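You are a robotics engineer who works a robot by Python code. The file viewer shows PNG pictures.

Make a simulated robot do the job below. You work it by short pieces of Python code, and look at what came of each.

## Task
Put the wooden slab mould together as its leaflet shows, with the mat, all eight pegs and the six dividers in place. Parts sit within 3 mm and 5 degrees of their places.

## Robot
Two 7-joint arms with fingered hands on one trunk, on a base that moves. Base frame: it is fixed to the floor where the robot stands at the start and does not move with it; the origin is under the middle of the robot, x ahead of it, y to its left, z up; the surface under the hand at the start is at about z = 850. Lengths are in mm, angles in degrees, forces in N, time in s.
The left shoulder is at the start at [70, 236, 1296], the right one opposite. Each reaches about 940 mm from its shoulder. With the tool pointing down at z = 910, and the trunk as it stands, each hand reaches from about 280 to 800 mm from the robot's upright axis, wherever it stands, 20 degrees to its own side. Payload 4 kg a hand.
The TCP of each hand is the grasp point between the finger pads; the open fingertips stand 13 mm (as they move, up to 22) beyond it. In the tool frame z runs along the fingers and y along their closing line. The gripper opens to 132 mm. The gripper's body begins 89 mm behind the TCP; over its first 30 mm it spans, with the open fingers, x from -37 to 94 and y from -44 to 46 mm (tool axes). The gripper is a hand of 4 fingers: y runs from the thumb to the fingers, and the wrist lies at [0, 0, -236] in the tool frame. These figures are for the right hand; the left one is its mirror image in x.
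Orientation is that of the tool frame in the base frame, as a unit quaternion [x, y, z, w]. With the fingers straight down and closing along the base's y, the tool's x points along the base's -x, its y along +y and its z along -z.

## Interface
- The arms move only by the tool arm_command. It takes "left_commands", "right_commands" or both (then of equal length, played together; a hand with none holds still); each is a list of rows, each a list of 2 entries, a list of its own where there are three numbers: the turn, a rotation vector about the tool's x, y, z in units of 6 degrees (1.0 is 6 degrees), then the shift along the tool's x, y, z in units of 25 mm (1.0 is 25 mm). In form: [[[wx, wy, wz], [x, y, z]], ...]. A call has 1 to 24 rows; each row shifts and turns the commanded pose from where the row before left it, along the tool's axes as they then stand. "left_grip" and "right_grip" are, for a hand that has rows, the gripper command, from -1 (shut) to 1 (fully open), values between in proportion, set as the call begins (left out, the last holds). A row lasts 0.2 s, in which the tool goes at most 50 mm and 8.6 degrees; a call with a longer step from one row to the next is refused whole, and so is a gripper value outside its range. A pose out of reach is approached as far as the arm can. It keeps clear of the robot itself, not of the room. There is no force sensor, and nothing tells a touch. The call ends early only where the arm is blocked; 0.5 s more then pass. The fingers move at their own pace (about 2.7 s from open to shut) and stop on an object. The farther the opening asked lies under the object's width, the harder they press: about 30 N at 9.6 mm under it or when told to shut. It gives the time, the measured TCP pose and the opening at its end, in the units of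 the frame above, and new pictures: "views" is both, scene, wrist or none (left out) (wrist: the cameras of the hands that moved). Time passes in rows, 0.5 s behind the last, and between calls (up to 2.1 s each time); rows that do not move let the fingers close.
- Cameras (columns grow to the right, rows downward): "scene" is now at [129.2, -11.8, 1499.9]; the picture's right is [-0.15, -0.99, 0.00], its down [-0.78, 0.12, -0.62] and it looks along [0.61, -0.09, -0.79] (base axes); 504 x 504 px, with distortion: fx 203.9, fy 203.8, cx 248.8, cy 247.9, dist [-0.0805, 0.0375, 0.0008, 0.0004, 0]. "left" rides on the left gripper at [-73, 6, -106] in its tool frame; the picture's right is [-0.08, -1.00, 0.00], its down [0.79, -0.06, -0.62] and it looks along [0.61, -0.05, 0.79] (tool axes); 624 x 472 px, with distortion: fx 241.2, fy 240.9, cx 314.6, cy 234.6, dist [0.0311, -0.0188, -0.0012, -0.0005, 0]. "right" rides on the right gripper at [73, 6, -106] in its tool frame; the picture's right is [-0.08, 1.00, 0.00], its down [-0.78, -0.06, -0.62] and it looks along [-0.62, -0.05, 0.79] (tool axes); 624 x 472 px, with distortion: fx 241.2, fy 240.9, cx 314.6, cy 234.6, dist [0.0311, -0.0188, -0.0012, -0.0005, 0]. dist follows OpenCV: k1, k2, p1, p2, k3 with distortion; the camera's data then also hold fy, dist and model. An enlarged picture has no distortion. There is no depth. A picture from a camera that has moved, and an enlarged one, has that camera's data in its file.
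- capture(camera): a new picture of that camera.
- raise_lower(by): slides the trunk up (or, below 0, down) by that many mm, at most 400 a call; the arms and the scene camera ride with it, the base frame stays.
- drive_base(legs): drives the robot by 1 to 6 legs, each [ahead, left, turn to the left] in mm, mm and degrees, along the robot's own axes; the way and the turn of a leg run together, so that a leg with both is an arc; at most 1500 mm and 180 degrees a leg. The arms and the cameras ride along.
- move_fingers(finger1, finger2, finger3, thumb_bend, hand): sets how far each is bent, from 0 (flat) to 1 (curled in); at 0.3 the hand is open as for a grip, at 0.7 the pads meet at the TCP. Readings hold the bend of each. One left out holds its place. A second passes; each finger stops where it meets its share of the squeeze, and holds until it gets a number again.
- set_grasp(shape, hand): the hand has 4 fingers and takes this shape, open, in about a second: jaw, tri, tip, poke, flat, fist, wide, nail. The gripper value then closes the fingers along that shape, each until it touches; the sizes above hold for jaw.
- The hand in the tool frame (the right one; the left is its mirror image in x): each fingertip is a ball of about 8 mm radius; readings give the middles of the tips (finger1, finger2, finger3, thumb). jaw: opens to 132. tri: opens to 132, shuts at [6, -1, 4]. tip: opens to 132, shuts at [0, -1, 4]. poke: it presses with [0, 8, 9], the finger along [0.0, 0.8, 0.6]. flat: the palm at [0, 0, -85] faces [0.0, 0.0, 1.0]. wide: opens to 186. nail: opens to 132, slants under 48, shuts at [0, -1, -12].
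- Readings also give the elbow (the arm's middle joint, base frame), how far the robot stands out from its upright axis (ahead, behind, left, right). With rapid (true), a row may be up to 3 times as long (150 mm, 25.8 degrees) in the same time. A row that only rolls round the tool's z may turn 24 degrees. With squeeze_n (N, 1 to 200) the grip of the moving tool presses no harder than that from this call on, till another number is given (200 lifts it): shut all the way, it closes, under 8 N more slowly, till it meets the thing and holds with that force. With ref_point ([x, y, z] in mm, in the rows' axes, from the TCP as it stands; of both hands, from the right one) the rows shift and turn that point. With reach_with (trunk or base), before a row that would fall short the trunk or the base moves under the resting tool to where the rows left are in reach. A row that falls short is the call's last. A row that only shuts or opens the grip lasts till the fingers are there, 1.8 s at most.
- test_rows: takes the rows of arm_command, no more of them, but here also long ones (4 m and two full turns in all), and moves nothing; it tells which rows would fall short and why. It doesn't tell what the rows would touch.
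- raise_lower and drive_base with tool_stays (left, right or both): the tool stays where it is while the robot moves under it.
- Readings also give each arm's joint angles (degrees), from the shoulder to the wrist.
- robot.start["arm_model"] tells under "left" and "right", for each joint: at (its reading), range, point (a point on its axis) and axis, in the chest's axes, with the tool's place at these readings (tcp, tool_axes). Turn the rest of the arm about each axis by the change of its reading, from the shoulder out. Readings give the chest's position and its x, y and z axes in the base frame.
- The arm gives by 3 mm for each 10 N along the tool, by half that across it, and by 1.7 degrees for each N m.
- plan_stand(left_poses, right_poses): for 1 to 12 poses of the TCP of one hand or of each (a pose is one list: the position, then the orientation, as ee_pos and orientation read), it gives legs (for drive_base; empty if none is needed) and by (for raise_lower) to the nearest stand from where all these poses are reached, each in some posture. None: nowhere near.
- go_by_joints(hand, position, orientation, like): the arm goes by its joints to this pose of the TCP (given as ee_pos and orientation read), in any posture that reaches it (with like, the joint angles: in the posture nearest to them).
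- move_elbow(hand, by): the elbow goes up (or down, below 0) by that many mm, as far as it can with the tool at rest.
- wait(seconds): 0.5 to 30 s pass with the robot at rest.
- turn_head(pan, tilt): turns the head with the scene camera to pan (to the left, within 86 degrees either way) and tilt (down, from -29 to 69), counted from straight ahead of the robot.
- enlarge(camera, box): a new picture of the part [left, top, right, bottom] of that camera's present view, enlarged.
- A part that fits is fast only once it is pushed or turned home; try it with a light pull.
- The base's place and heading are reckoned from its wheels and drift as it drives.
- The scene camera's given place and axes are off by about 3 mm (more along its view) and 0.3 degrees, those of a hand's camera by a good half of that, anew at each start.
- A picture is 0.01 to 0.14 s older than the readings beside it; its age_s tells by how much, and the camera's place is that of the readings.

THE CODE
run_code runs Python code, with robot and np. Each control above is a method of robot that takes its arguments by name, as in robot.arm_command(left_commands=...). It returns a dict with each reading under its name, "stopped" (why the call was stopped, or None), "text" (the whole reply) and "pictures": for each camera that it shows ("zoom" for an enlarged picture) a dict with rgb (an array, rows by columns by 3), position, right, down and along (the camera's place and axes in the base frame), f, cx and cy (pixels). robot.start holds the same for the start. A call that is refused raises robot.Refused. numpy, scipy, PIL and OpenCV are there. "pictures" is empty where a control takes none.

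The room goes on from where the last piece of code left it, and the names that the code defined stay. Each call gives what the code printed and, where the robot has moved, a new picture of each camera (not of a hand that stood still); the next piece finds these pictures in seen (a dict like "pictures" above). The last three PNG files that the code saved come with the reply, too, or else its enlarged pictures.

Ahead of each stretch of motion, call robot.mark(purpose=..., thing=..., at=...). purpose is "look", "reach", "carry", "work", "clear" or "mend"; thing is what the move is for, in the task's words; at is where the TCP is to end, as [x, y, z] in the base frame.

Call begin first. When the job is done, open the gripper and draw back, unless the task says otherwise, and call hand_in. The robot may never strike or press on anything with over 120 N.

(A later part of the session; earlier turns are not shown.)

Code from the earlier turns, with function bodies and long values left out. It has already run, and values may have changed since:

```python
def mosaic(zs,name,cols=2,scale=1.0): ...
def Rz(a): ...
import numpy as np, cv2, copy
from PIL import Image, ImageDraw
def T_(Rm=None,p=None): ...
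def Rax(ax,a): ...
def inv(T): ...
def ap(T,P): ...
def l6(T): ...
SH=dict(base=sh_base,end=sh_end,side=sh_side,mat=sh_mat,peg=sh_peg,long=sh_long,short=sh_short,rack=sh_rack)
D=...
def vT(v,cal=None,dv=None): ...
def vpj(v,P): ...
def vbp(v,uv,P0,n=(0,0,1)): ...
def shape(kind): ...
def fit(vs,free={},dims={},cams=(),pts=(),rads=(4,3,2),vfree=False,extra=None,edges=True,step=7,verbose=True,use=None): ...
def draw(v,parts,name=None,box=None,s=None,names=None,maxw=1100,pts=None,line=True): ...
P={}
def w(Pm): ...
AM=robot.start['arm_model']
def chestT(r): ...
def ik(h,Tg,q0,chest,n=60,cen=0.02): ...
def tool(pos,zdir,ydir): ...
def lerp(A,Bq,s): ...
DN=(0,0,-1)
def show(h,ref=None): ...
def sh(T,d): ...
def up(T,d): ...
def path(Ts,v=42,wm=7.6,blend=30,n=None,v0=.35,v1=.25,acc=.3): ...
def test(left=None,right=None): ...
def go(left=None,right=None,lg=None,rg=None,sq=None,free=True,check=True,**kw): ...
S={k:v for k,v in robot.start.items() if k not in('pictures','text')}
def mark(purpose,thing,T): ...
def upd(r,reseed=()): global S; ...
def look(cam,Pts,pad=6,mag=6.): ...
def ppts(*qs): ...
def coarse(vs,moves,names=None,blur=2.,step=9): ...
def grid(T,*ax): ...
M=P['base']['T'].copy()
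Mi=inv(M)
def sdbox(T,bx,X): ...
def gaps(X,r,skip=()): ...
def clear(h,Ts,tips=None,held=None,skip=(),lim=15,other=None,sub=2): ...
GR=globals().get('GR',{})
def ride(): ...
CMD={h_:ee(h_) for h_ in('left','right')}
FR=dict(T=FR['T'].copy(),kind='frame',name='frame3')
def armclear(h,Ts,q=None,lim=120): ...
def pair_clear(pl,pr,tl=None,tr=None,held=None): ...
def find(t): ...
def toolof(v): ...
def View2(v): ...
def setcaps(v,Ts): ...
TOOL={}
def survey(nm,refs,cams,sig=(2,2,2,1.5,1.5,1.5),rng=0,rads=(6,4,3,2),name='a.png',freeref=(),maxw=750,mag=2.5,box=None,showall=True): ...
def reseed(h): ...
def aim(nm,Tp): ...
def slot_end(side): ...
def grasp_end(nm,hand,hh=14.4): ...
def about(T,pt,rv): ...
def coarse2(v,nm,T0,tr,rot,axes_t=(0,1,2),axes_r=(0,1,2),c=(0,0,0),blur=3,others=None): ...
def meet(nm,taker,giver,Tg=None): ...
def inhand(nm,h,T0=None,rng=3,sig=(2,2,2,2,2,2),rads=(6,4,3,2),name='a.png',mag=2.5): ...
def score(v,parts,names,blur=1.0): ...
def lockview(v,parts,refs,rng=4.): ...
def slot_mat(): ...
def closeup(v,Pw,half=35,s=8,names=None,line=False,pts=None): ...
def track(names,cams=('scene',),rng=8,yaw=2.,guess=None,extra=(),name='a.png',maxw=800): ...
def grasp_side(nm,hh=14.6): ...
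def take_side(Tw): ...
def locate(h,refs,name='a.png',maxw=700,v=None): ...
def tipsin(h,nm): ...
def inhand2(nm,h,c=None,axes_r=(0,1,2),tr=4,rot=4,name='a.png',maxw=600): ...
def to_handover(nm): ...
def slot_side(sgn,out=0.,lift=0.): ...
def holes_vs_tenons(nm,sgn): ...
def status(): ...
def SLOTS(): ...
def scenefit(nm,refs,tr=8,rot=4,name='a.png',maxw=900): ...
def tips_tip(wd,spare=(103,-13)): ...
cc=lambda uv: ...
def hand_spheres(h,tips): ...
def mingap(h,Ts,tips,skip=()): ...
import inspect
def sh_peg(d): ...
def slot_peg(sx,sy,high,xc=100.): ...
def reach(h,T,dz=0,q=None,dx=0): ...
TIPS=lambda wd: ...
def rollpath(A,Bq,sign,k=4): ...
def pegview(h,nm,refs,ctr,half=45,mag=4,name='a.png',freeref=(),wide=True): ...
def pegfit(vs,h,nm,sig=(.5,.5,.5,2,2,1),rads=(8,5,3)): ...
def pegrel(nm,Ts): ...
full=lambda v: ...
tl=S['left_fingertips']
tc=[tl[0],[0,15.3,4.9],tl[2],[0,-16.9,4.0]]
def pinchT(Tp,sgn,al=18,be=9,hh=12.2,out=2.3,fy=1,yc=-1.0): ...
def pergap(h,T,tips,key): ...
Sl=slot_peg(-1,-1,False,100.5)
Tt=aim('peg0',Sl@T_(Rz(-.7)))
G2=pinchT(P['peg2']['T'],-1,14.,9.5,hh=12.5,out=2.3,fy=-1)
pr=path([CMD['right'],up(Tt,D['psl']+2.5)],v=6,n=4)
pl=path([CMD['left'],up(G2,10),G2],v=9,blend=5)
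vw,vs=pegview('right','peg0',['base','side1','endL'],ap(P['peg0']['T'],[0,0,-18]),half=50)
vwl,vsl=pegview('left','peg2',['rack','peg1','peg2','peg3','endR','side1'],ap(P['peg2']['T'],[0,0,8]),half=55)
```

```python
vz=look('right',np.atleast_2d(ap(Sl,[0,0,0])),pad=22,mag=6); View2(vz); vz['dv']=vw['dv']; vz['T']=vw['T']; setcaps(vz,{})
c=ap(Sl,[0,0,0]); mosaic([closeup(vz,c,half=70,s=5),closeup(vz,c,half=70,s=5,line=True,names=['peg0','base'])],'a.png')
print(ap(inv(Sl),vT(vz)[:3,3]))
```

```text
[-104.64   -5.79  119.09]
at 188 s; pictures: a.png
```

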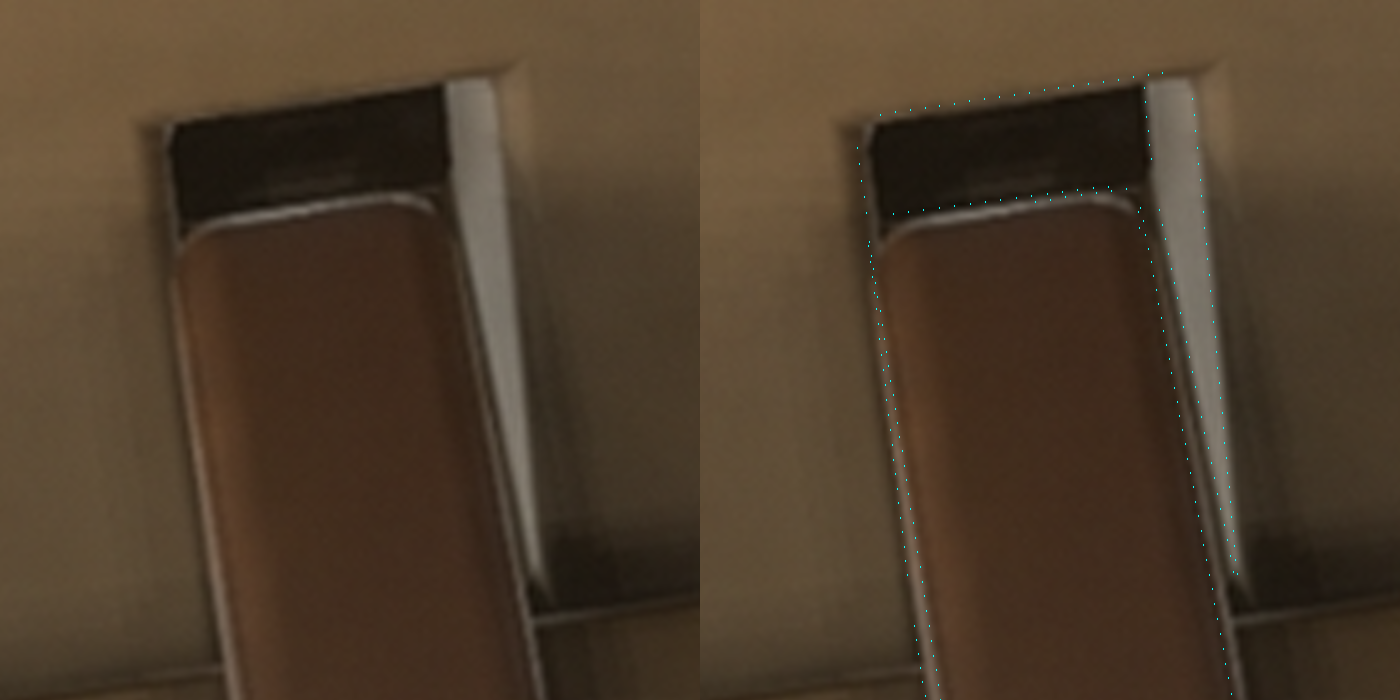

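```python
C=CMD['right']
pr=[sh(C,(0.2,.8,0)),sh(C,(0.3,.8,-1.5)),sh(C,(.4,.8,-4)),sh(C,(.5,.8,-6.5)),sh(C,(.5,.8,-7.5))]
mark('carry','low peg 1',pr[-1]); reseed_=CMD['right']
go(right=pr,left=[sh(CMD['left'],(0,0,-.5))],free=False); ride()
vw,vs=pegview('right','peg0',['base','side1','endL'],ap(P['peg0']['T'],[0,0,-14]),half=50)
pegfit(vs,'right','peg0'); pegrel('peg0',Sl); print(S['right_fingertips'])
draw(vs,P,'a.png',maxw=800,box=full(vs),names=['peg0','base','side1']);
```

```text
left M-pos [-62.7 199.   19. ] w 25.2 q [95, 56, -122, 129, -51, -24, 66] elbow [-188.  498.  439.] | off (M axes) [-0.18  2.49  1.21 -0.16  0.24 -0.09]
right M-pos [-140.5  -52.1   34. ] w 105.3 q [98, 12, -122, 136, -64, -35, 119] elbow [ -76. -292.  465.] | off (M axes) [ 0.06  1.77 -0.97  0.31 -0.16 -0.17]
edges 796 median |r| 0.59 px
right dv [-0.59 -0.07  0.9   0.03  0.03 -0.02] tool-cmd [ 0.3  -1.07 -0.88  0.43 -0.18 -0.17]
edges 127 median |r| 0.37 px
  peg0 moved [-0.39 -0.02  0.07 -0.13  1.4  -0.17] sd [0.25 0.03 0.22 0.11 0.37 0.26]
tips in peg0 [[-33.5, 98.7, 30.5], [-4.2, 15.4, 13.9], [8.5, 98.0, 45.2], [-3.4, -16.5, 10.9]]
peg0 head [ 0.48 -0.13 17.41] tip [-0.72  0.13 -6.06] rot [ 0.6   2.94 -1.25]
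[[22.1, 101.1, -10.2], [0.0, 15.3, 4.8], [-22.4, 100.5, -9.7], [0.1, -16.7, 3.8]]
a.png box 0 0 scale 1.282
at 189 s; pictures: scene, right, a.png
```

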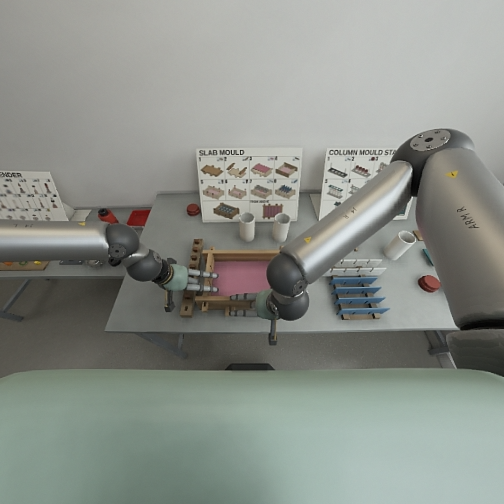

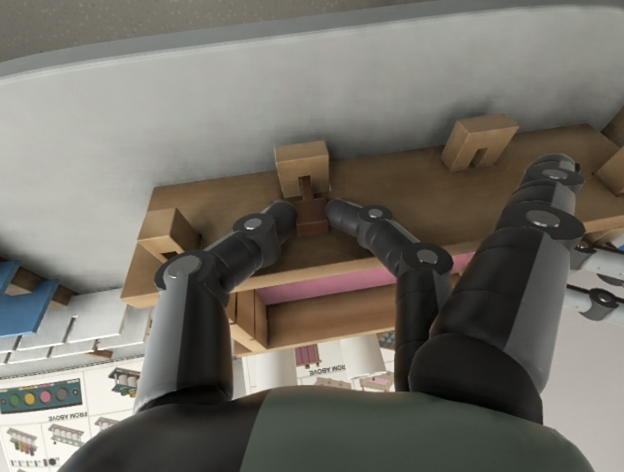

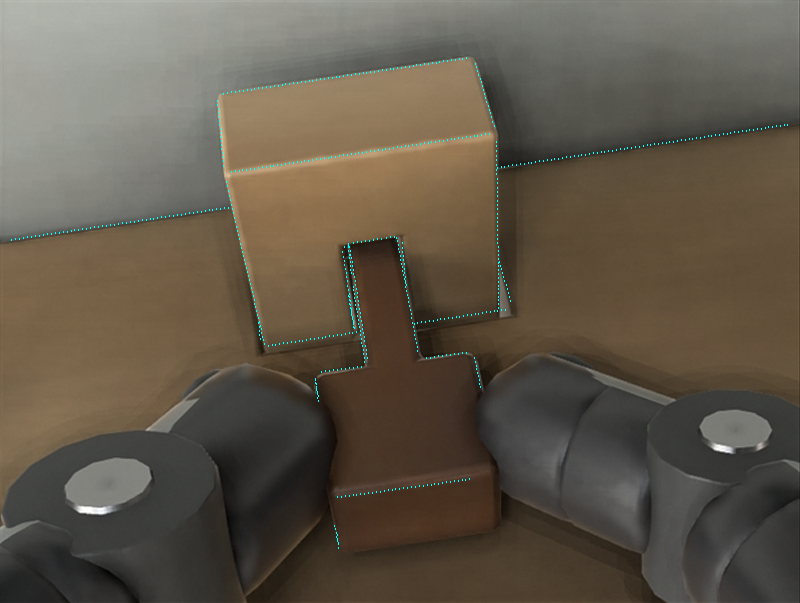

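```python
mark('clear','low peg 1',CMD['right'])
upd(robot.move_fingers(finger2=0.6,thumb_bend=0.6,hand='right')); print(S['right_fingertips'])
del GR['peg0']; P['peg0']['T']=slot_peg(-1,-1,False,100.)
vw,vs=pegview('right','peg0',['base','side1','endL'],ap(P['peg0']['T'],[0,0,8]),half=45)
mosaic([draw(vs,P,maxw=700,box=full(vs),line=False),draw(vs,P,maxw=700,box=full(vs),names=['peg0','base','side1'])],'a.png')
```

```text
[[22.1, 101.1, -10.2], [-0.3, 23.4, 4.9], [-22.5, 103.5, -14.4], [0.0, -25.5, 3.2]]
edges 845 median |r| 0.65 px
right dv [-0.71 -0.15  0.91 -0.01  0.06  0.02] tool-cmd [ 0.4  -0.98 -1.37  0.31 -0.19 -0.15]
at 190 s; pictures: scene, right, a.png
```

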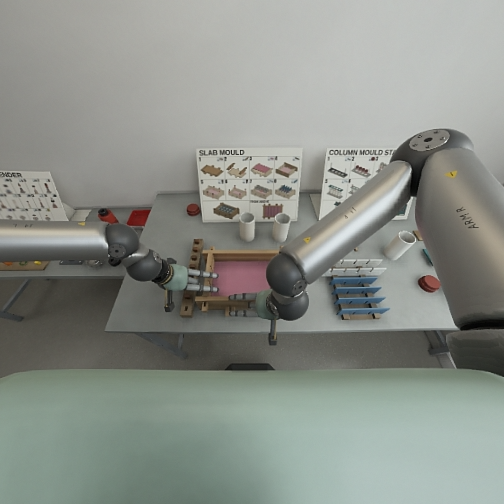

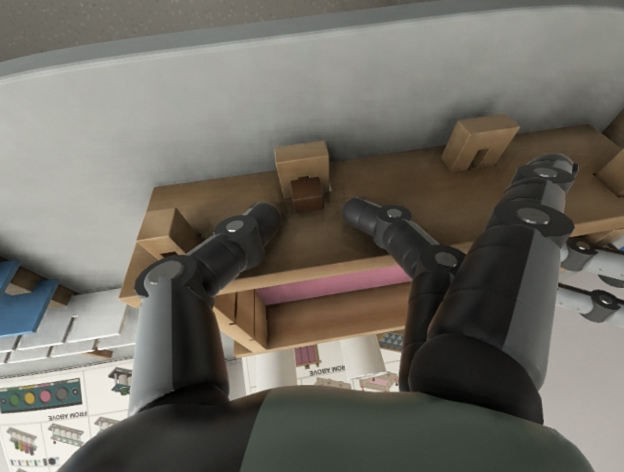

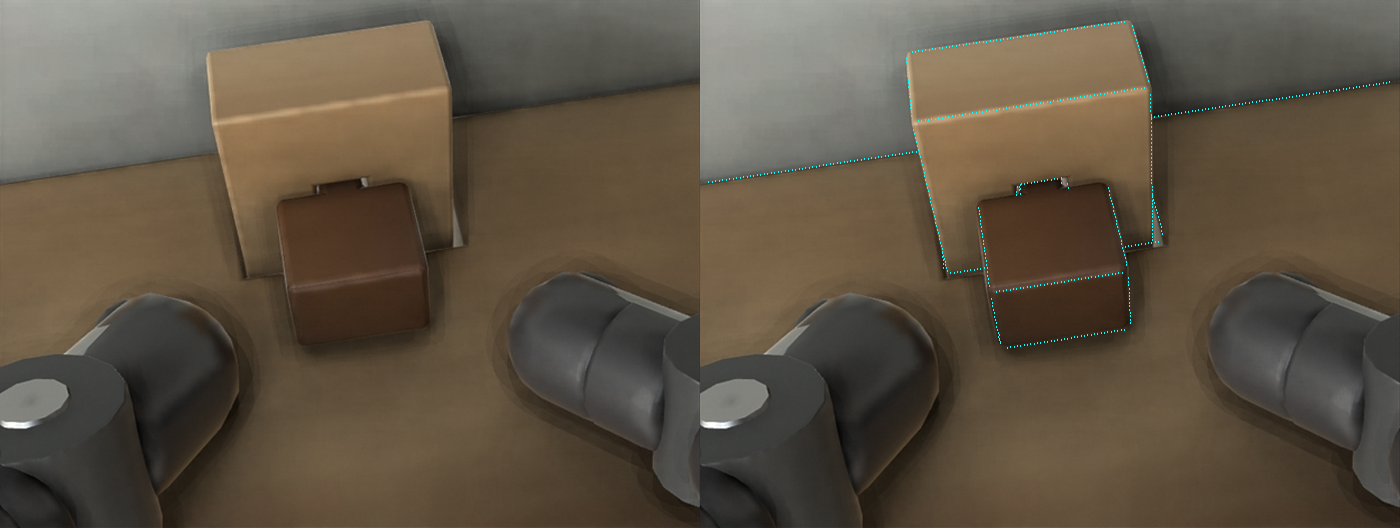

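```python
fit([(vs,P)],[(P['peg0'],[1.5,.7,1.,2,2,2])],rads=(5,3),use=['peg0'],step=5); pegrel('peg0',slot_peg(-1,-1,False,100.))
Image.new('RGB',(8,8)).save('n.png')
tO=[[-23,102,-11.5],[0,20.1,5.1],[23,101,-10.5],[0,-23,4.3]]; tC=[tO[0],[0,15.3,4.9],tO[2],[0,-16.9,4.0]]
def pickgap(G,pg,gone=()):
    s=hand_spheres('left',tO);g=gaps(ap(G,s[:,:3]),s[:,3],skip=(pg,'rack')+tuple(gone));k=min(g,key=g.get);return g[k],k
for pg in ('peg1','peg3','peg4','peg5'):
  for fy in (1,-1):
    for sgn in (1,-1):
        res=[]
        for al in (5,10,15,20,25,30):
            for be in (-8,-5,-2,1,4,7,9.5):
                G=pinchT(P[pg]['T'],sgn,al,be,hh=12.6,out=2.3,fy=fy); g,k=pickgap(G,pg,('peg2','peg6','peg7'))
                T2=pinchT(slot_peg(sgn,-fy,True,99.),sgn,al,be,hh=12.6,out=2.3,fy=fy); s=hand_spheres('left',tC); X=ap(T2,s[:,:3]); 
                g2=min(gaps(X[[i for i in range(len(s)) if not(28<=i<32 or 60<=i<64)]],np.delete(s[:,3],[28,29,30,31,60,61,62,63])).values())
                res.append((round(g,1),al,be,k,round(g2,1)))
        res=[r for r in res if r[4]>1.5]; res.sort(key=lambda r:-min(r[0],5)+.03*r[1]); print(pg,'fy',fy,'lean',sgn,[(float(r[0]),r[1],r[2],r[3],float(r[4])) for r in res[:3]])
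```

```text
edges 101 median |r| 0.24 px
  peg0 moved [-0.68 -0.15  0.43  0.25  1.31  0.28] sd [0.24 0.05 0.27 0.19 0.32 0.31]
peg0 head [-0.68 -0.15  0.43] tip [ -1.22  -0.05 -23.07] rot [0.25 1.31 0.28]
peg1 fy 1 lean 1 [(4.9, 5, -2, 'endR', 3.4), (6.8, 20, -5, 'endR', 3.0), (4.6, 10, -2, 'endR', 5.2)]
peg1 fy 1 lean -1 [(2.8, 5, -2, 'side1', 4.4), (1.4, 5, 1, 'endR', 8.8), (-0.6, 10, -2, 'side1', 6.2)]
peg1 fy -1 lean 1 [(-2.9, 20, 9.5, 'side1', 7.0), (-3.0, 20, 7, 'side1', 7.8), (-3.1, 25, 9.5, 'endR', 7.8)]
peg1 fy -1 lean -1 [(-10.8, 25, -2, 'side1', 9.7), (-10.7, 30, 7, 'side1', 9.5), (-10.9, 25, 1, 'side1', 10.6)]
peg3 fy 1 lean 1 [(5.0, 5, -2, 'endR', 3.4), (4.7, 10, -2, 'endR', 5.2), (6.9, 20, -5, 'endR', 3.0)]
peg3 fy 1 lean -1 [(5.0, 5, -2, 'endR', 4.4), (7.6, 15, -5, 'endR', 2.5), (6.8, 20, -5, 'endR', 4.0)]
peg3 fy -1 lean 1 [(3.4, 5, 9.5, 'endR', 4.6), (2.8, 5, 7, 'endR', 5.6), (2.1, 10, 9.5, 'endR', 5.4)]
peg3 fy -1 lean -1 [(4.4, 5, 9.5, 'endR', 4.8), (3.8, 5, 7, 'endR', 5.8), (3.1, 10, 9.5, 'endR', 5.6)]
peg4 fy 1 lean 1 [(4.9, 5, -2, 'endR', 3.4), (4.6, 10, -2, 'endR', 5.2), (4.1, 15, -2, 'endR', 6.9)]
peg4 fy 1 lean -1 [(4.9, 5, -2, 'endR', 4.4), (7.5, 15, -5, 'endR', 2.5), (6.8, 20, -5, 'endR', 4.0)]
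peg4 fy -1 lean 1 [(-8.1, 5, 9.5, 'side2', 4.6), (-8.2, 5, 7, 'side2', 5.6), (-8.8, 5, 4, 'side2', 6.9)]
peg4 fy -1 lean -1 [(2.2, 15, 9.5, 'endR', 6.5), (2.0, 10, 7, 'side2', 6.5), (2.0, 10, 9.5, 'side2', 5.6)]
peg5 fy 1 lean 1 [(2.5, 30, -5, 'side2', 5.5), (1.9, 30, -2, 'side2', 10.2), (1.5, 30, 1, 'side2', 11.2)]
peg5 fy 1 lean -1 [(-2.2, 30, -5, 'side2', 6.5), (-3.2, 30, -2, 'side2', 10.7), (-3.9, 30, 1, 'side2', 11.7)]
peg5 fy -1 lean 1 [(-2.9, 15, 9.5, 'side2', 6.2), (-4.0, 15, 7, 'side2', 7.1), (-4.2, 10, 9.5, 'side2', 5.4)]
peg5 fy -1 lean -1 [(-3.8, 25, 9.5, 'side2', 8.1), (-3.7, 30, 9.5, 'endR', 8.9), (-4.9, 20, 9.5, 'side2', 7.3)]
at 190 s; pictures: n.png
```

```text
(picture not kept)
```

```python
CH0=FR['T']@chestT(S)
def rmg(h,T,d,q):
    c=sh(CH0,d);q,ep,er,el=ik(h,T,q,c,60,.02);rg=np.array(AM[h]['range']);mg=np.minimum(q-rg[:,0],rg[:,1]-q)
    return ('%2.0f(j%d)'%(mg.min(),mg.argmin()+1)) if ep<1 and er<.5 else 'X%2.0f(%d)'%(ep,mg.argmin()+1)
qa=[105,5,-130,80,-70,30,-110];qb=[98,40,-115,130,-60,-25,80];qr=[100,0,-110,110,-68,-15,120]
jobs=[('G7','left',pinchT(P['peg7']['T'],1,16,7),qa),('FL+','left',up(pinchT(slot_peg(1,1,False),1,16,7),16),qa),('FL-','left',up(pinchT(slot_peg(1,-1,False),1,16,7),16),qa),('FL-up','left',up(pinchT(slot_peg(1,-1,False),1,16,7),70),qa),
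 ('G5','left',pinchT(P['peg5']['T'],1,30,-3),qa),('FH+','left',up(pinchT(slot_peg(1,1,True),1,30,-3),30),qa),('G4','left',pinchT(P['peg4']['T'],1,6,-2),qa),('FH-','left',up(pinchT(slot_peg(1,-1,True),1,6,-2),30),qa),
 ('G3','left',pinchT(P['peg3']['T'],-1,5,9,fy=-1),qb),('NH+','left',up(pinchT(slot_peg(-1,1,True),-1,5,9,fy=-1),30),qb),('G1R','right',pinchT(P['peg1']['T'],-1,3,-2),qr),('NH-R','right',up(pinchT(slot_peg(-1,-1,True),-1,3,-2),30),qr)]
print(' '*14+' '.join('%-7s'%j[0] for j in jobs))
for d in ((60,0,0),(75,0,0),(90,0,0),(75,-30,0),(75,0,-50),(75,0,60),(75,0,100),(60,0,80),(0,0,0),(0,0,50)):
    print('%-13s'%(d,),' '.join('%-7s'%rmg(h,T,d,q) for _,h,T,q in jobs))
```

```text
G7      FL+     FL-     FL-up   G5      FH+     G4      FH-     G3      NH+     G1R     NH-R   
(60, 0, 0)    11(j5)  14(j5)   8(j2)   9(j2)  12(j5)  13(j5)  16(j5)  12(j2)  18(j4)  X47(4)  X24(2)  X 8(4) 
(75, 0, 0)    11(j5)  14(j5)  10(j2)  11(j2)  12(j5)  13(j5)  15(j5)  13(j2)  15(j4)  X64(4)  X28(2)  X23(4) 
(90, 0, 0)    11(j5)  14(j5)  11(j2)  12(j2)  12(j5)  14(j5)  15(j5)  14(j2)  13(j4)  X80(4)  X33(2)  X38(4) 
(75, -30, 0)  11(j5)  14(j5)  13(j5)  14(j5)  11(j5)  12(j5)  15(j5)  18(j2)  16(j4)  X72(4)  X71(2)  X 2(4) 
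(75, 0, -50)  10(j5)  14(j5)  11(j2)  11(j2)  11(j5)  13(j5)  14(j5)  13(j2)  11(j4)  X89(4)  X29(2)  X47(4) 
(75, 0, 60)   12(j5)  14(j5)   8(j2)  10(j2)  13(j5)  14(j5)  17(j5)  12(j2)  22(j4)  X15(4)  X25(2)   3(j4) 
(75, 0, 100)  13(j5)  13(j5)   5(j2)   8(j2)  14(j5)  14(j5)  19(j5)  11(j2)  27(j5)   3(j4)  X18(2)   8(j4) 
(60, 0, 80)   12(j5)  13(j5)   3(j2)   7(j2)  14(j5)  14(j5)  18(j5)  10(j2)  25(j5)   3(j4)  X19(2)   8(j4) 
(0, 0, 0)     X 9(3)  11(j5)  X 6(2)  X 8(2)  X 4(3)  X17(3)  16(j5)   5(j2)  20(j5)   3(j4)  X20(2)   9(j4) 
(0, 0, 50)    X38(3)  11(j5)  X15(2)  X 7(2)  X30(3)  X26(3)  18(j5)   3(j2)  23(j5)   8(j4)  X22(2)  13(j4)
at 190 s; pictures: none, as the robot has not moved
```

```python
mark('reach','low peg 2',CMD['left'])
upd(robot.move_fingers(finger1=0.,finger3=0.,finger2=0.74,thumb_bend=0.74,hand='left')); print(S['left_fingertips'],S['left_bend'])
vwl,vsl=pegview('left','peg2',['rack','peg1','peg3','endR','side1'],ap(P['peg2']['T'],[0,0,8]),half=45)
fit([(vsl,P)],[(P['peg2'],[1,.7,.2,1.5,1.5,2])],rads=(6,4,3),use=['peg2'],step=5); tipsin('left','peg2'); print(l6(Mi@P['peg2']['T']))
draw(vsl,P,'a.png',maxw=700,box=full(vsl),names=['peg1','peg2','peg3','rack']);
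```

```text
[[-23.8, 103.7, -14.9], [0.1, 15.1, 3.7], [23.1, 105.9, -15.0], [0.0, -17.3, 4.2]] [0.0, 0.66, 0.0, 0.67]
edges 922 median |r| 0.75 px
left dv [-2.3   0.51 -1.28  0.07  0.34  0.26] tool-cmd [-1.44  2.12  1.64  0.56  0.44  0.  ]
edges 74 median |r| 0.39 px
  peg2 moved [-0.28  0.22  0.18 -2.21  1.77  1.06] sd [0.18 0.11 0.17 0.46 0.34 0.63]
tips in peg2 [[-34.1, -100.4, 37.9], [-4.3, -14.4, 16.0], [11.1, -102.1, 50.5], [-3.6, 17.7, 11.7]]
[-59.48 197.02   1.58  -2.21   1.77   1.06]
a.png box 0 0 scale 1.122
at 192 s; pictures: scene, right, left, a.png
```

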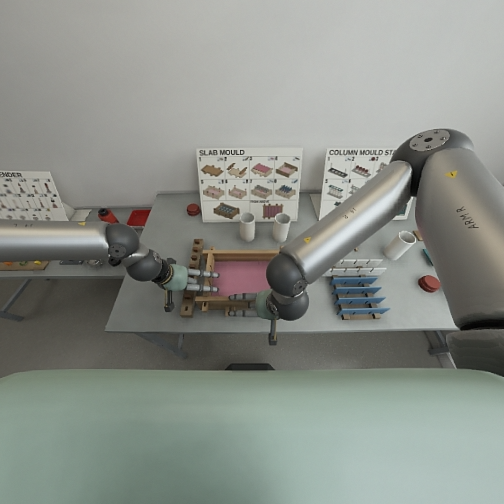

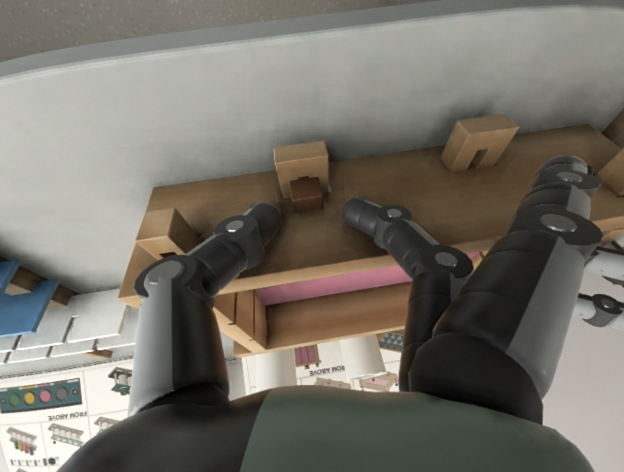

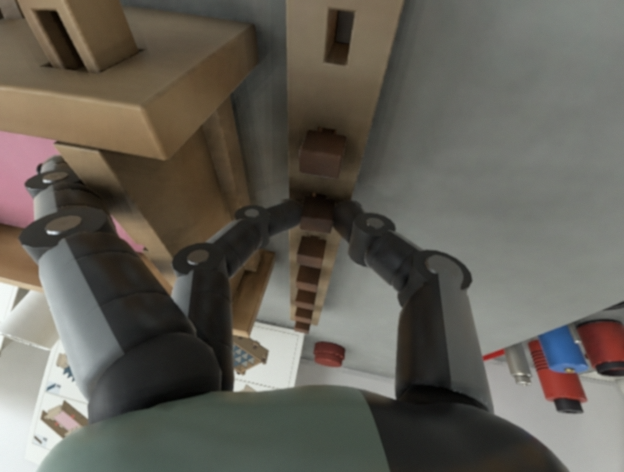

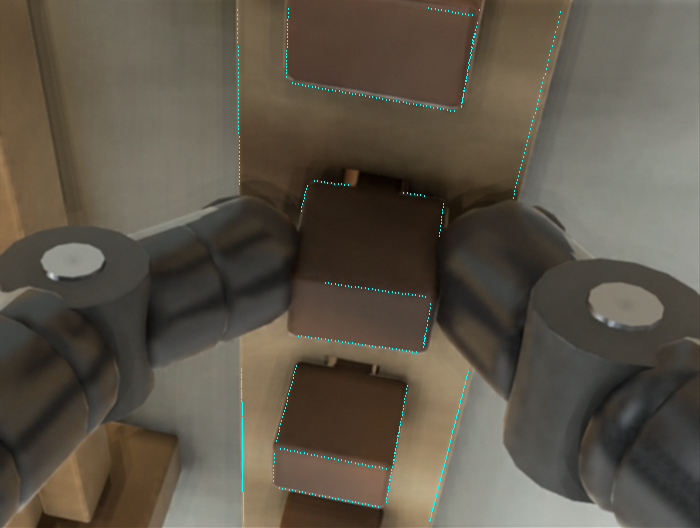

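```python
vz=look('left',np.atleast_2d(ap(P['peg2']['T'],[0,0,10])),pad=25,mag=6); View2(vz); vz['dv']=vwl['dv']; vz['T']=vwl['T']; setcaps(vz,{})
c=ap(P['peg2']['T'],[0,0,10]); tipw=ap(TOOL['left'],S['left_fingertips'])[[1,3]]
g=lambda a:np.clip(255*(a/255.)**.6,0,255).astype('uint8')
mosaic([g(closeup(vz,c,half=170,s=2.2,pts=tipw)),draw(vwl,P,maxw=748,names=['rack','peg1','peg2','peg3','endR','side1'])],'a.png')
show('left',CMD['left'])
```

```text
left M-pos [-62.7 200.9  18.6] w 109.0 q [95, 56, -122, 129, -51, -24, 66] elbow [-188.  498.  439.] | off (M axes) [-0.14  4.43  0.81  0.28  0.4  -0.04]
at 192 s; pictures: a.png
```

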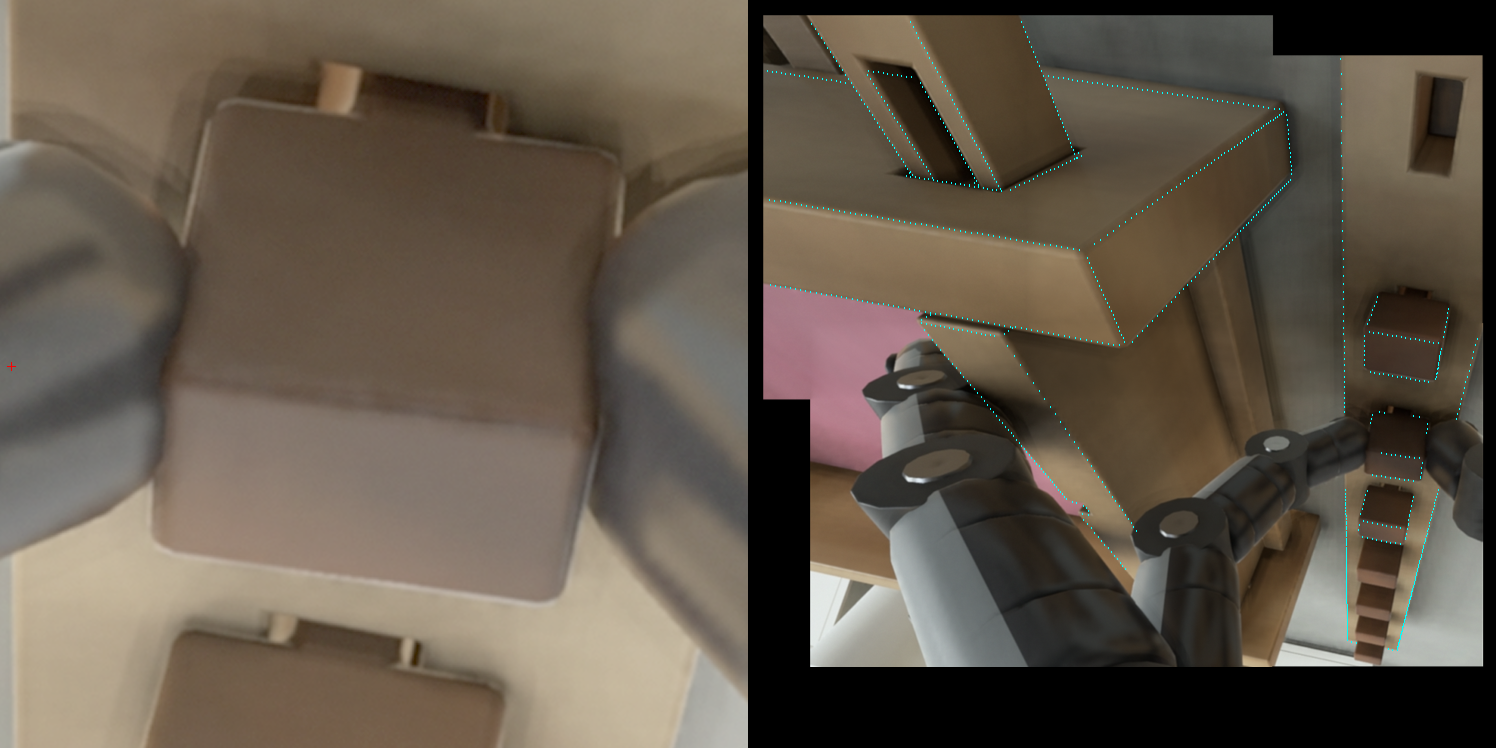

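```python
GR['peg2']=('left',inv(TOOL['left'])@P['peg2']['T']); reseed('left'); reseed('right')
Sl=slot_peg(-1,1,False,100.3); Tt=aim('peg2',Sl); HV=sh(Tt,(-3,0,33)); C=CMD['left']
l1=path([C,up(C,24)],v=14,v0=.4,v1=1.,acc=.3)
l2=path([up(C,24),up(C,88),sh(HV,(-10,45,62)),sh(HV,(-7,4,28)),HV],blend=28,v0=.55)
pl=l1+l2; clear('left',pl[2:],held='peg2',skip=('rack',)); print(len(l1),len(l2))
Cr=CMD['right']; PARK=tool(w([-50,-365,135]),DN,M[:3,:3]@[-1,0,0]); 
W=[Cr,sh(Cr,(-3,0,22)),sh(lerp(Cr,PARK,.17),(5,20,42)),sh(lerp(Cr,PARK,.5),(18,20,22)),PARK]
pr=path(W,blend=25,v0=.4); print(len(pr)); clear('right',pr[1:]); armclear('right',pr); armclear('left',pl)
pair_clear(pl,pr); print(test(left=pl,right=pr))
```

```text
left gaps: part-side1 3.7@9, hand-side1 4.6@9, part-base 9.5@9 of 9
3 9
15
right gaps: hand-side1 1.8@0 of 13
right arm gaps: [] end q [ 123.   64. -129.  119.  -76.    8.  -40.] miss 0.0
left arm gaps: [] end q [  95.   18. -115.  139.  -72.  -31.  117.] miss 33.9
hand-hand [56, 68, 81, 95, 114, 115, 116, 123, 127, 144, 180, 221, 255, 278, 288]
TEST 15 rows: ['left hand would fall short: row 7, 8 (row 7: joint 4 at its end (1 is at the shoulder); short by 11.0 mm and 0.0 degrees; another posture of the arm reaches the last pose; with reach_with the robot looks for a place from which the rows are in reach)']
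False
at 192 s; pictures: scene
```

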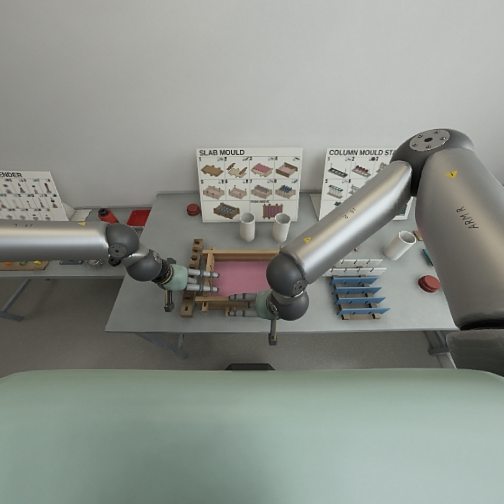

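```python
def rotM(T,ax,a,c=None):
    c=T[:3,3] if c is None else c; Rm=M[:3,:3]@Rax(ax,a)@M[:3,:3].T; return T_(Rm,c-Rm@c)@T
l2=path([up(C,24),up(C,88),rotM(sh(HV,(25,20,60)),'y',6),rotM(sh(HV,(-9,2,56)),'y',6),sh(HV,(-5,0,20)),HV],blend=[26,25,14,10],v0=.55)
pl=l1+l2; clear('left',pl[2:],held='peg2',skip=('rack',)); print(len(pl)); armclear('left',pl); pair_clear(pl,pr)
if test(left=pl,right=pr):
    mark('carry','low peg 2',HV); go(left=pl,right=pr,free=False); ride(); print(S['left_fingertips'])
    vw,vs=pegview('left','peg2',['base','side1','endR'],ap(P['peg2']['T'],[0,0,-18]),half=50)
    mosaic([draw(vs,P,maxw=800,box=full(vs),names=['peg2','base','side1']),draw(vw,P,maxw=800,names=['peg2','peg0','base','side1','endR'])],'a.png')
```

```text
left gaps: part-side1 3.7@9, hand-side1 4.6@9, part-base 9.5@9, part-endR 14.4@4 of 9
12
left arm gaps: [] end q [ 101.   15. -121.  139.  -65.  -30.  118.] miss 0.0
hand-hand [56, 68, 81, 95, 113, 106, 98, 95, 106, 136, 179, 221, 255, 278, 288]
left M-pos [-144.    57.2   51.5] w 103.7 q [98, 18, -118, 140, -68, -31, 117] elbow [-73. 305. 469.] | off (M axes) [ 0.27  0.83  0.82 -0.16 -0.2  -0.25]
right M-pos [ -48.5 -364.   135.7] w 117.6 q [123, 64, -128, 119, -76, 8, -39] elbow [-265. -544.  515.] | off (M axes) [ 1.49  1.    0.69 -0.02 -0.02  0.21]
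[[-23.1, 100.3, -12.1], [0.0, 16.6, 5.3], [22.4, 106.6, -16.3], [0.6, -13.9, 4.3]]
edges 690 median |r| 0.78 px
left dv [ 0.65 -0.36 -1.26  0.3  -0.02  0.32] tool-cmd [-0.11  0.77 -0.02 -0.02  0.07 -0.43]
at 196 s; pictures: scene, right, left, a.png
```

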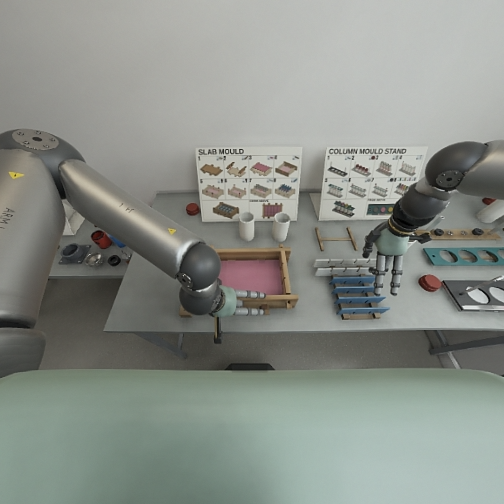

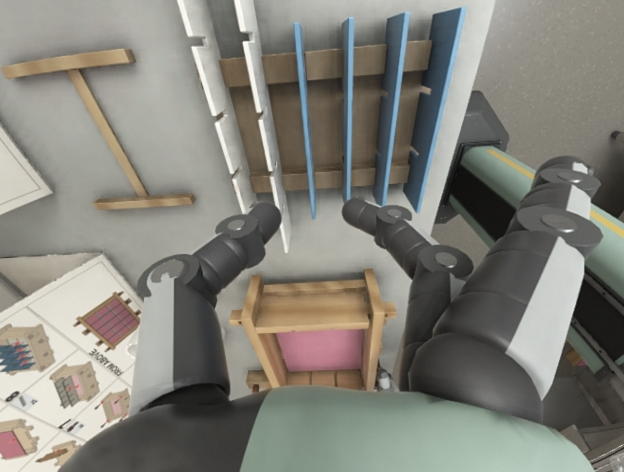

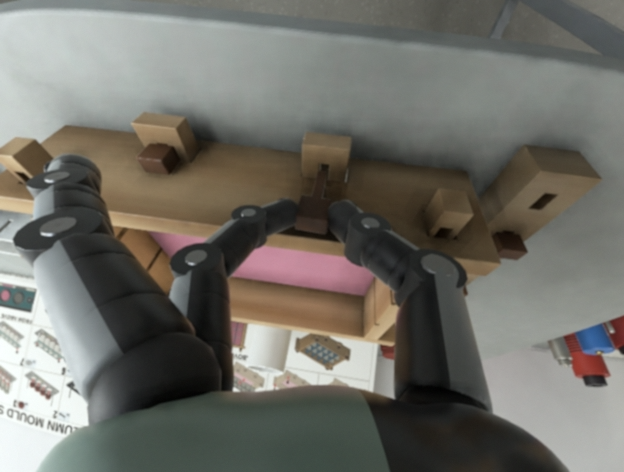

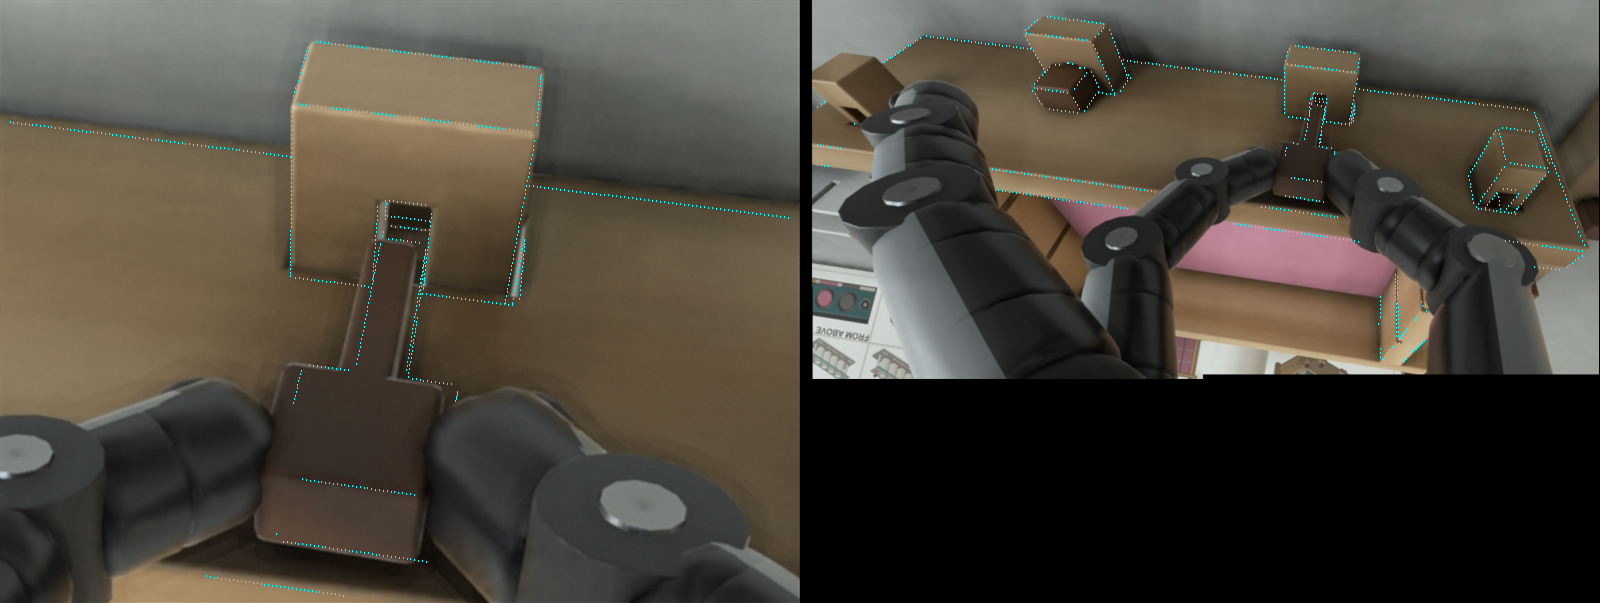

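```python
vR=look('right',ppts('base','side1','side2','endL'),pad=10,mag=5); View2(vR); setcaps(vR,{'left':TOOL['left']})
refsR=['base','side1','side2','endL','endR','peg0']; lockview(vR,P,refsR); print(vR['dv'].round(2))
a=np.arange(-4,4.1,.5); P['peg2']['T']=coarse([(vs,P)],grid(P['peg2']['T'],0,a,0,np.arange(-4,4.1,1),0,0),['peg2'],blur=2,step=8)@P['peg2']['T']
pr_={**P,'peg2':dict(P['peg2'],skip=True)}
fit([(vw,pr_),(vs,pr_),(vR,pr_)],[(P['side1'],[1,.7,.01,.01,.7,.4])],rads=(6,4,3),vfree=True,use=refsR); TOOL['left']=toolof(vw)
pegfit(vs,'left','peg2',sig=(.6,1,.6,2,2,1)); pegrel('peg2',Sl); status()
mosaic([draw(vs,P,maxw=700,box=full(vs),names=['peg2','base','side1']),draw(vR,P,maxw=900,names=refsR+['peg2'])],'a.png')
```

```text
[4.08 4.05 1.39 0.56 0.09 0.22]
edges 1937 median |r| 0.78 px
  side1 moved [-0.7  -0.27  0.    0.   -0.37  0.28] sd [0.08 0.05 0.01 0.01 0.07 0.03]
edges 133 median |r| 0.67 px
  peg2 moved [-0.5   0.04  0.8  -0.22 -0.73  0.7 ] sd [0.24 0.03 0.24 0.1  0.25 0.25]
tips in peg2 [[-32.9, -94.9, 35.8], [-3.5, -14.3, 13.9], [9.9, -100.5, 52.1], [-2.2, 16.0, 11.0]]
peg2 head [-3.63 -0.74 33.78] tip [-3.36 -0.43 10.29] rot [ 0.75 -0.67  0.27]
base [-35.91   0.58  -0.01  -0.01  -0.02   0.05]
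  endL [ 1.14  0.21  0.46  0.41 -0.06 -0.14]
  endR [ 1.25  0.28  0.44  0.21  0.01 -0.14]
  mat [-0.01 -0.07  0.42  0.02  0.04 -0.09]
  side2 [ 1.8  -0.81 -0.08  0.   -0.03 -0.08]
  side1 [-1.17  0.53 -0.19  0.12 -1.07  0.31]
at 196 s; pictures: a.png
```

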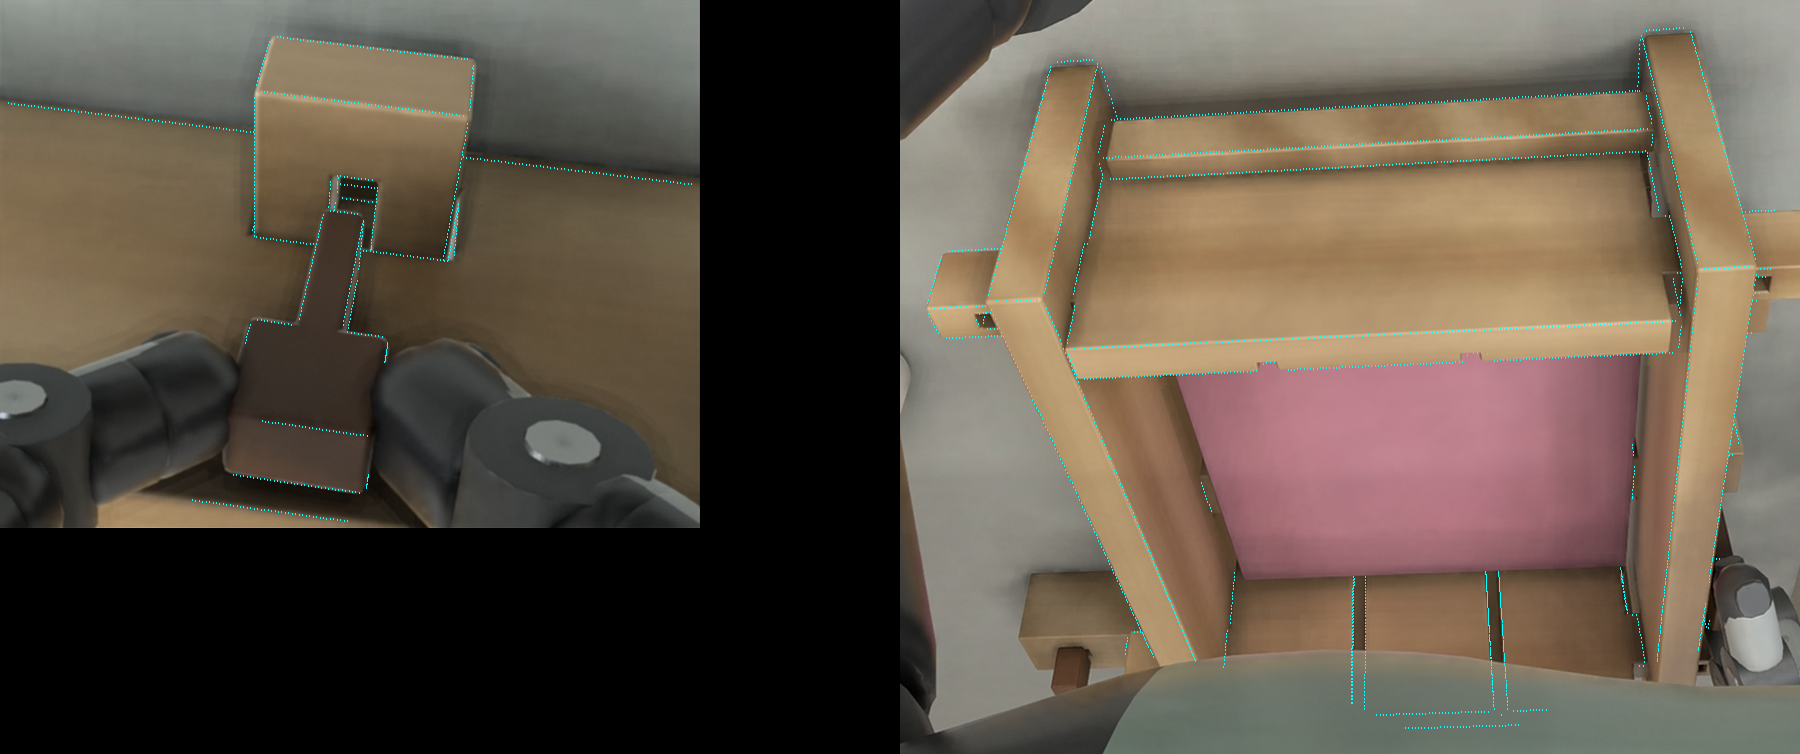

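```python
B_=P['base']['T']
mosaic([closeup(vR,ap(B_,[sx*88,-130,35]),half=150,s=2.4,line=l,names=refsR) for l in (False,True) for sx in (1,-1)],'a.png')
```

```text
at 196 s; pictures: a.png
```

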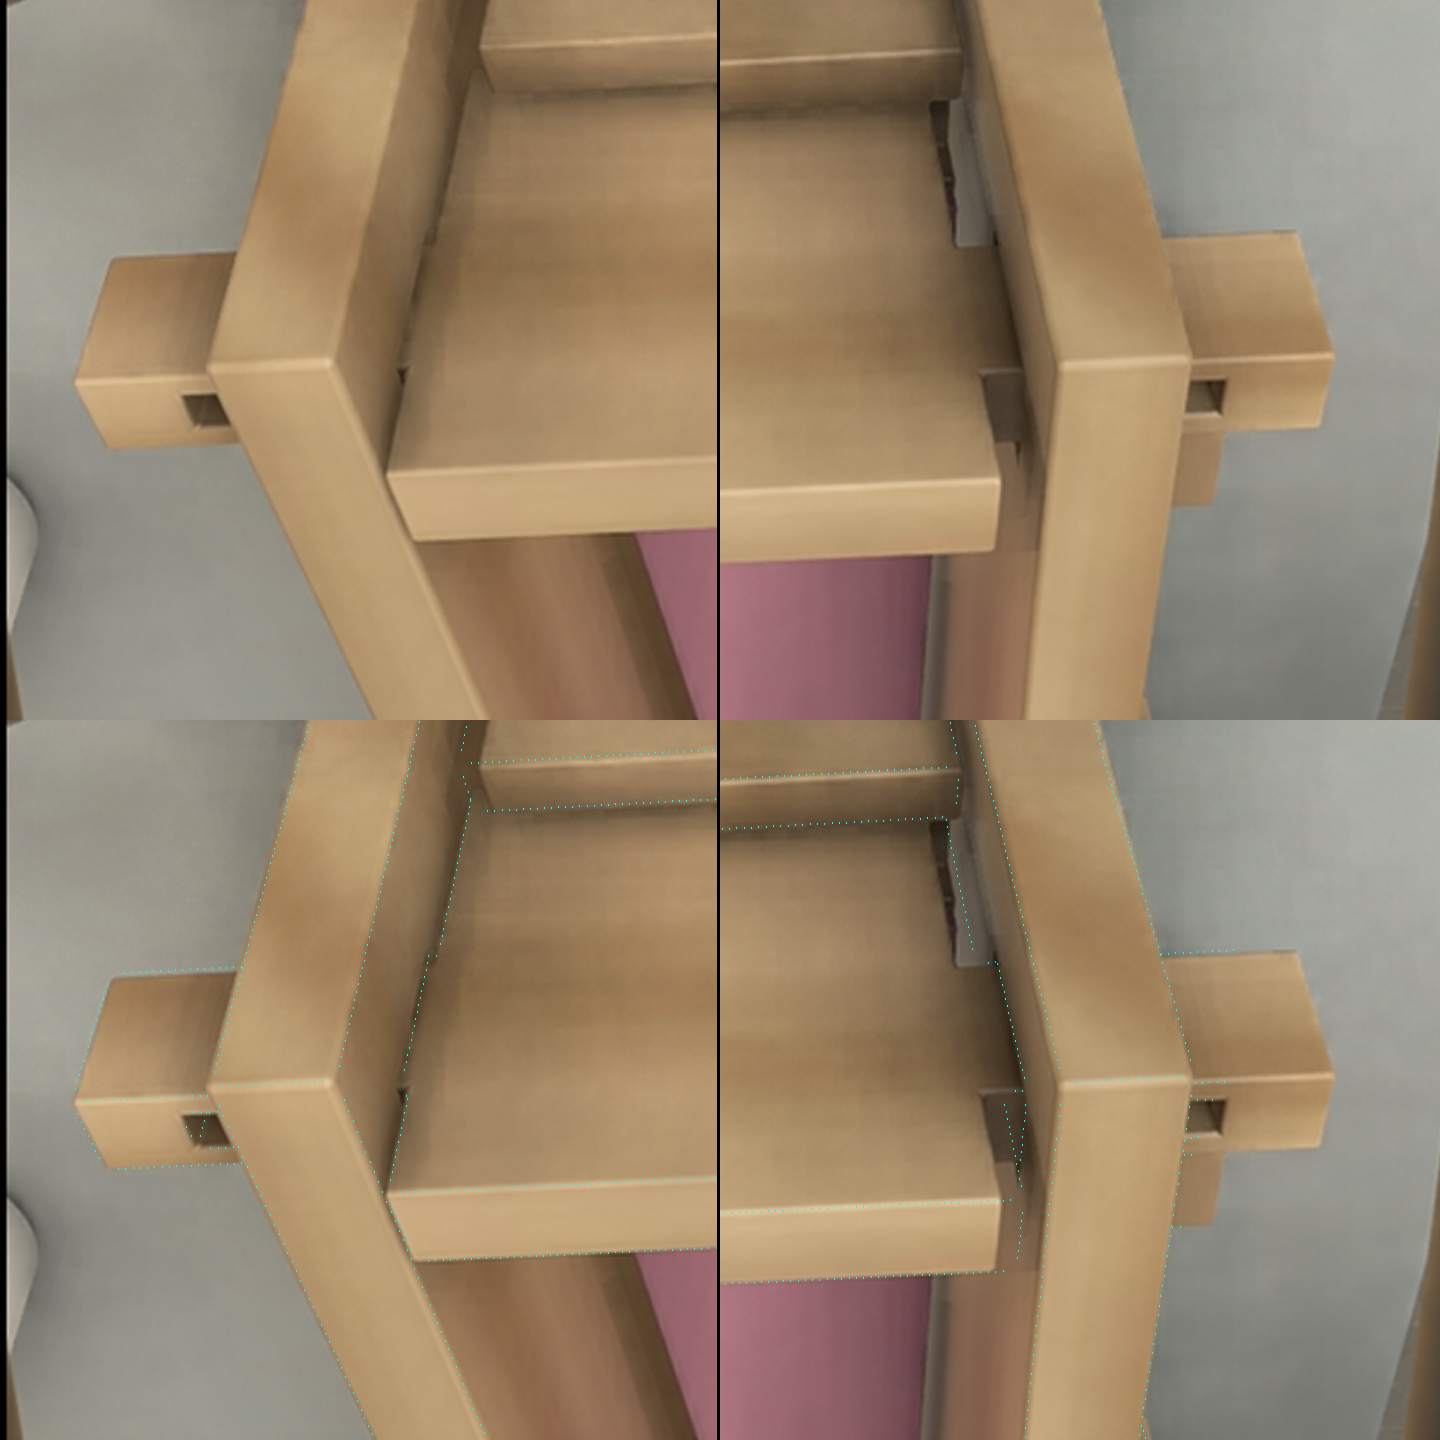

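```python
def cuv(v,Pw,half,s,px):   # pixel of a closeup -> pixel of the view
    u=vpj(v,Pw)[0]; return np.array([int(u[0]-half),int(u[1]-half)])+np.array(px,float)/s
cA=ap(B_,[88,-130,35]); cB=ap(B_,[-88,-130,35])
A_=lambda x,y:cuv(vR,cA,150,2.4,(x,y)); B2=lambda x,y:cuv(vR,cB,150,2.4,(x-720,y))
eL=P['endL']; sgn=np.sign((inv(B_)@eL['T'])[0,0]); print(sgn, l6(inv(B_)@eL['T']).round(2))
eT,eH,eW=D['eT']/2,D['eH'],D['eW']
pts=[(vR,P['base'],[D['bW'],-D['bL'],0],A_(480,47)),(vR,P['base'],[-D['bW'],-D['bL'],0],B2(962,49)),
 (vR,eL,[eW,-eT,eH],A_(387,473)),(vR,eL,[eW,eT,eH],A_(415,541)),(vR,eL,[-eW,-eT,eH],B2(1000,479)),(vR,eL,[-eW,eT,eH],B2(995,551)),
 (vR,eL,[D['etx'],-eT,D['et1']],A_(75,381)),(vR,eL,[D['etx'],eT,D['et1']],A_(105,449)),(vR,eL,[-D['etx'],-eT,D['et1']],B2(1335,354)),(vR,eL,[-D['etx'],eT,D['et1']],B2(1320,427)),(vR,eL,[-D['etx'],-eT,D['et0']],B2(1297,231)),(vR,eL,[D['etx'],-eT,D['et0']],A_(112,258))]
for v,q,X,uv in pts: print(q['name'],np.round(X,1),ap(inv(q['T']),vbp(vR,uv,ap(q['T'],X)[2])[0]).round(1))
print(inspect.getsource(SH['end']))
```

```text
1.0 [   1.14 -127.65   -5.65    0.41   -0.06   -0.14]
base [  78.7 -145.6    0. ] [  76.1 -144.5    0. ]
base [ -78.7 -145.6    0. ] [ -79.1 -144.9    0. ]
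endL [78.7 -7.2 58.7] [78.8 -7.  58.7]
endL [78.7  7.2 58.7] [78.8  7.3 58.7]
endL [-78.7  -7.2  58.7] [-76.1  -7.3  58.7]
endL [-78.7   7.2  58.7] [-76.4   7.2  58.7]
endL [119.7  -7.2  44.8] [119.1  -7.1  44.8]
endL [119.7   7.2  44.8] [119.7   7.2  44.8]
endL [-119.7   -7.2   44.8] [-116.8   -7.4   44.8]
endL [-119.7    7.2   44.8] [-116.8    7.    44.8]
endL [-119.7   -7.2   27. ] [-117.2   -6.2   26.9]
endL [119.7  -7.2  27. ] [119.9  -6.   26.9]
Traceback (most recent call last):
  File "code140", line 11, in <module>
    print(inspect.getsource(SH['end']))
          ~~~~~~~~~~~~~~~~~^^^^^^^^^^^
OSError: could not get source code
at 196 s; pictures: none, as the robot has not moved
```

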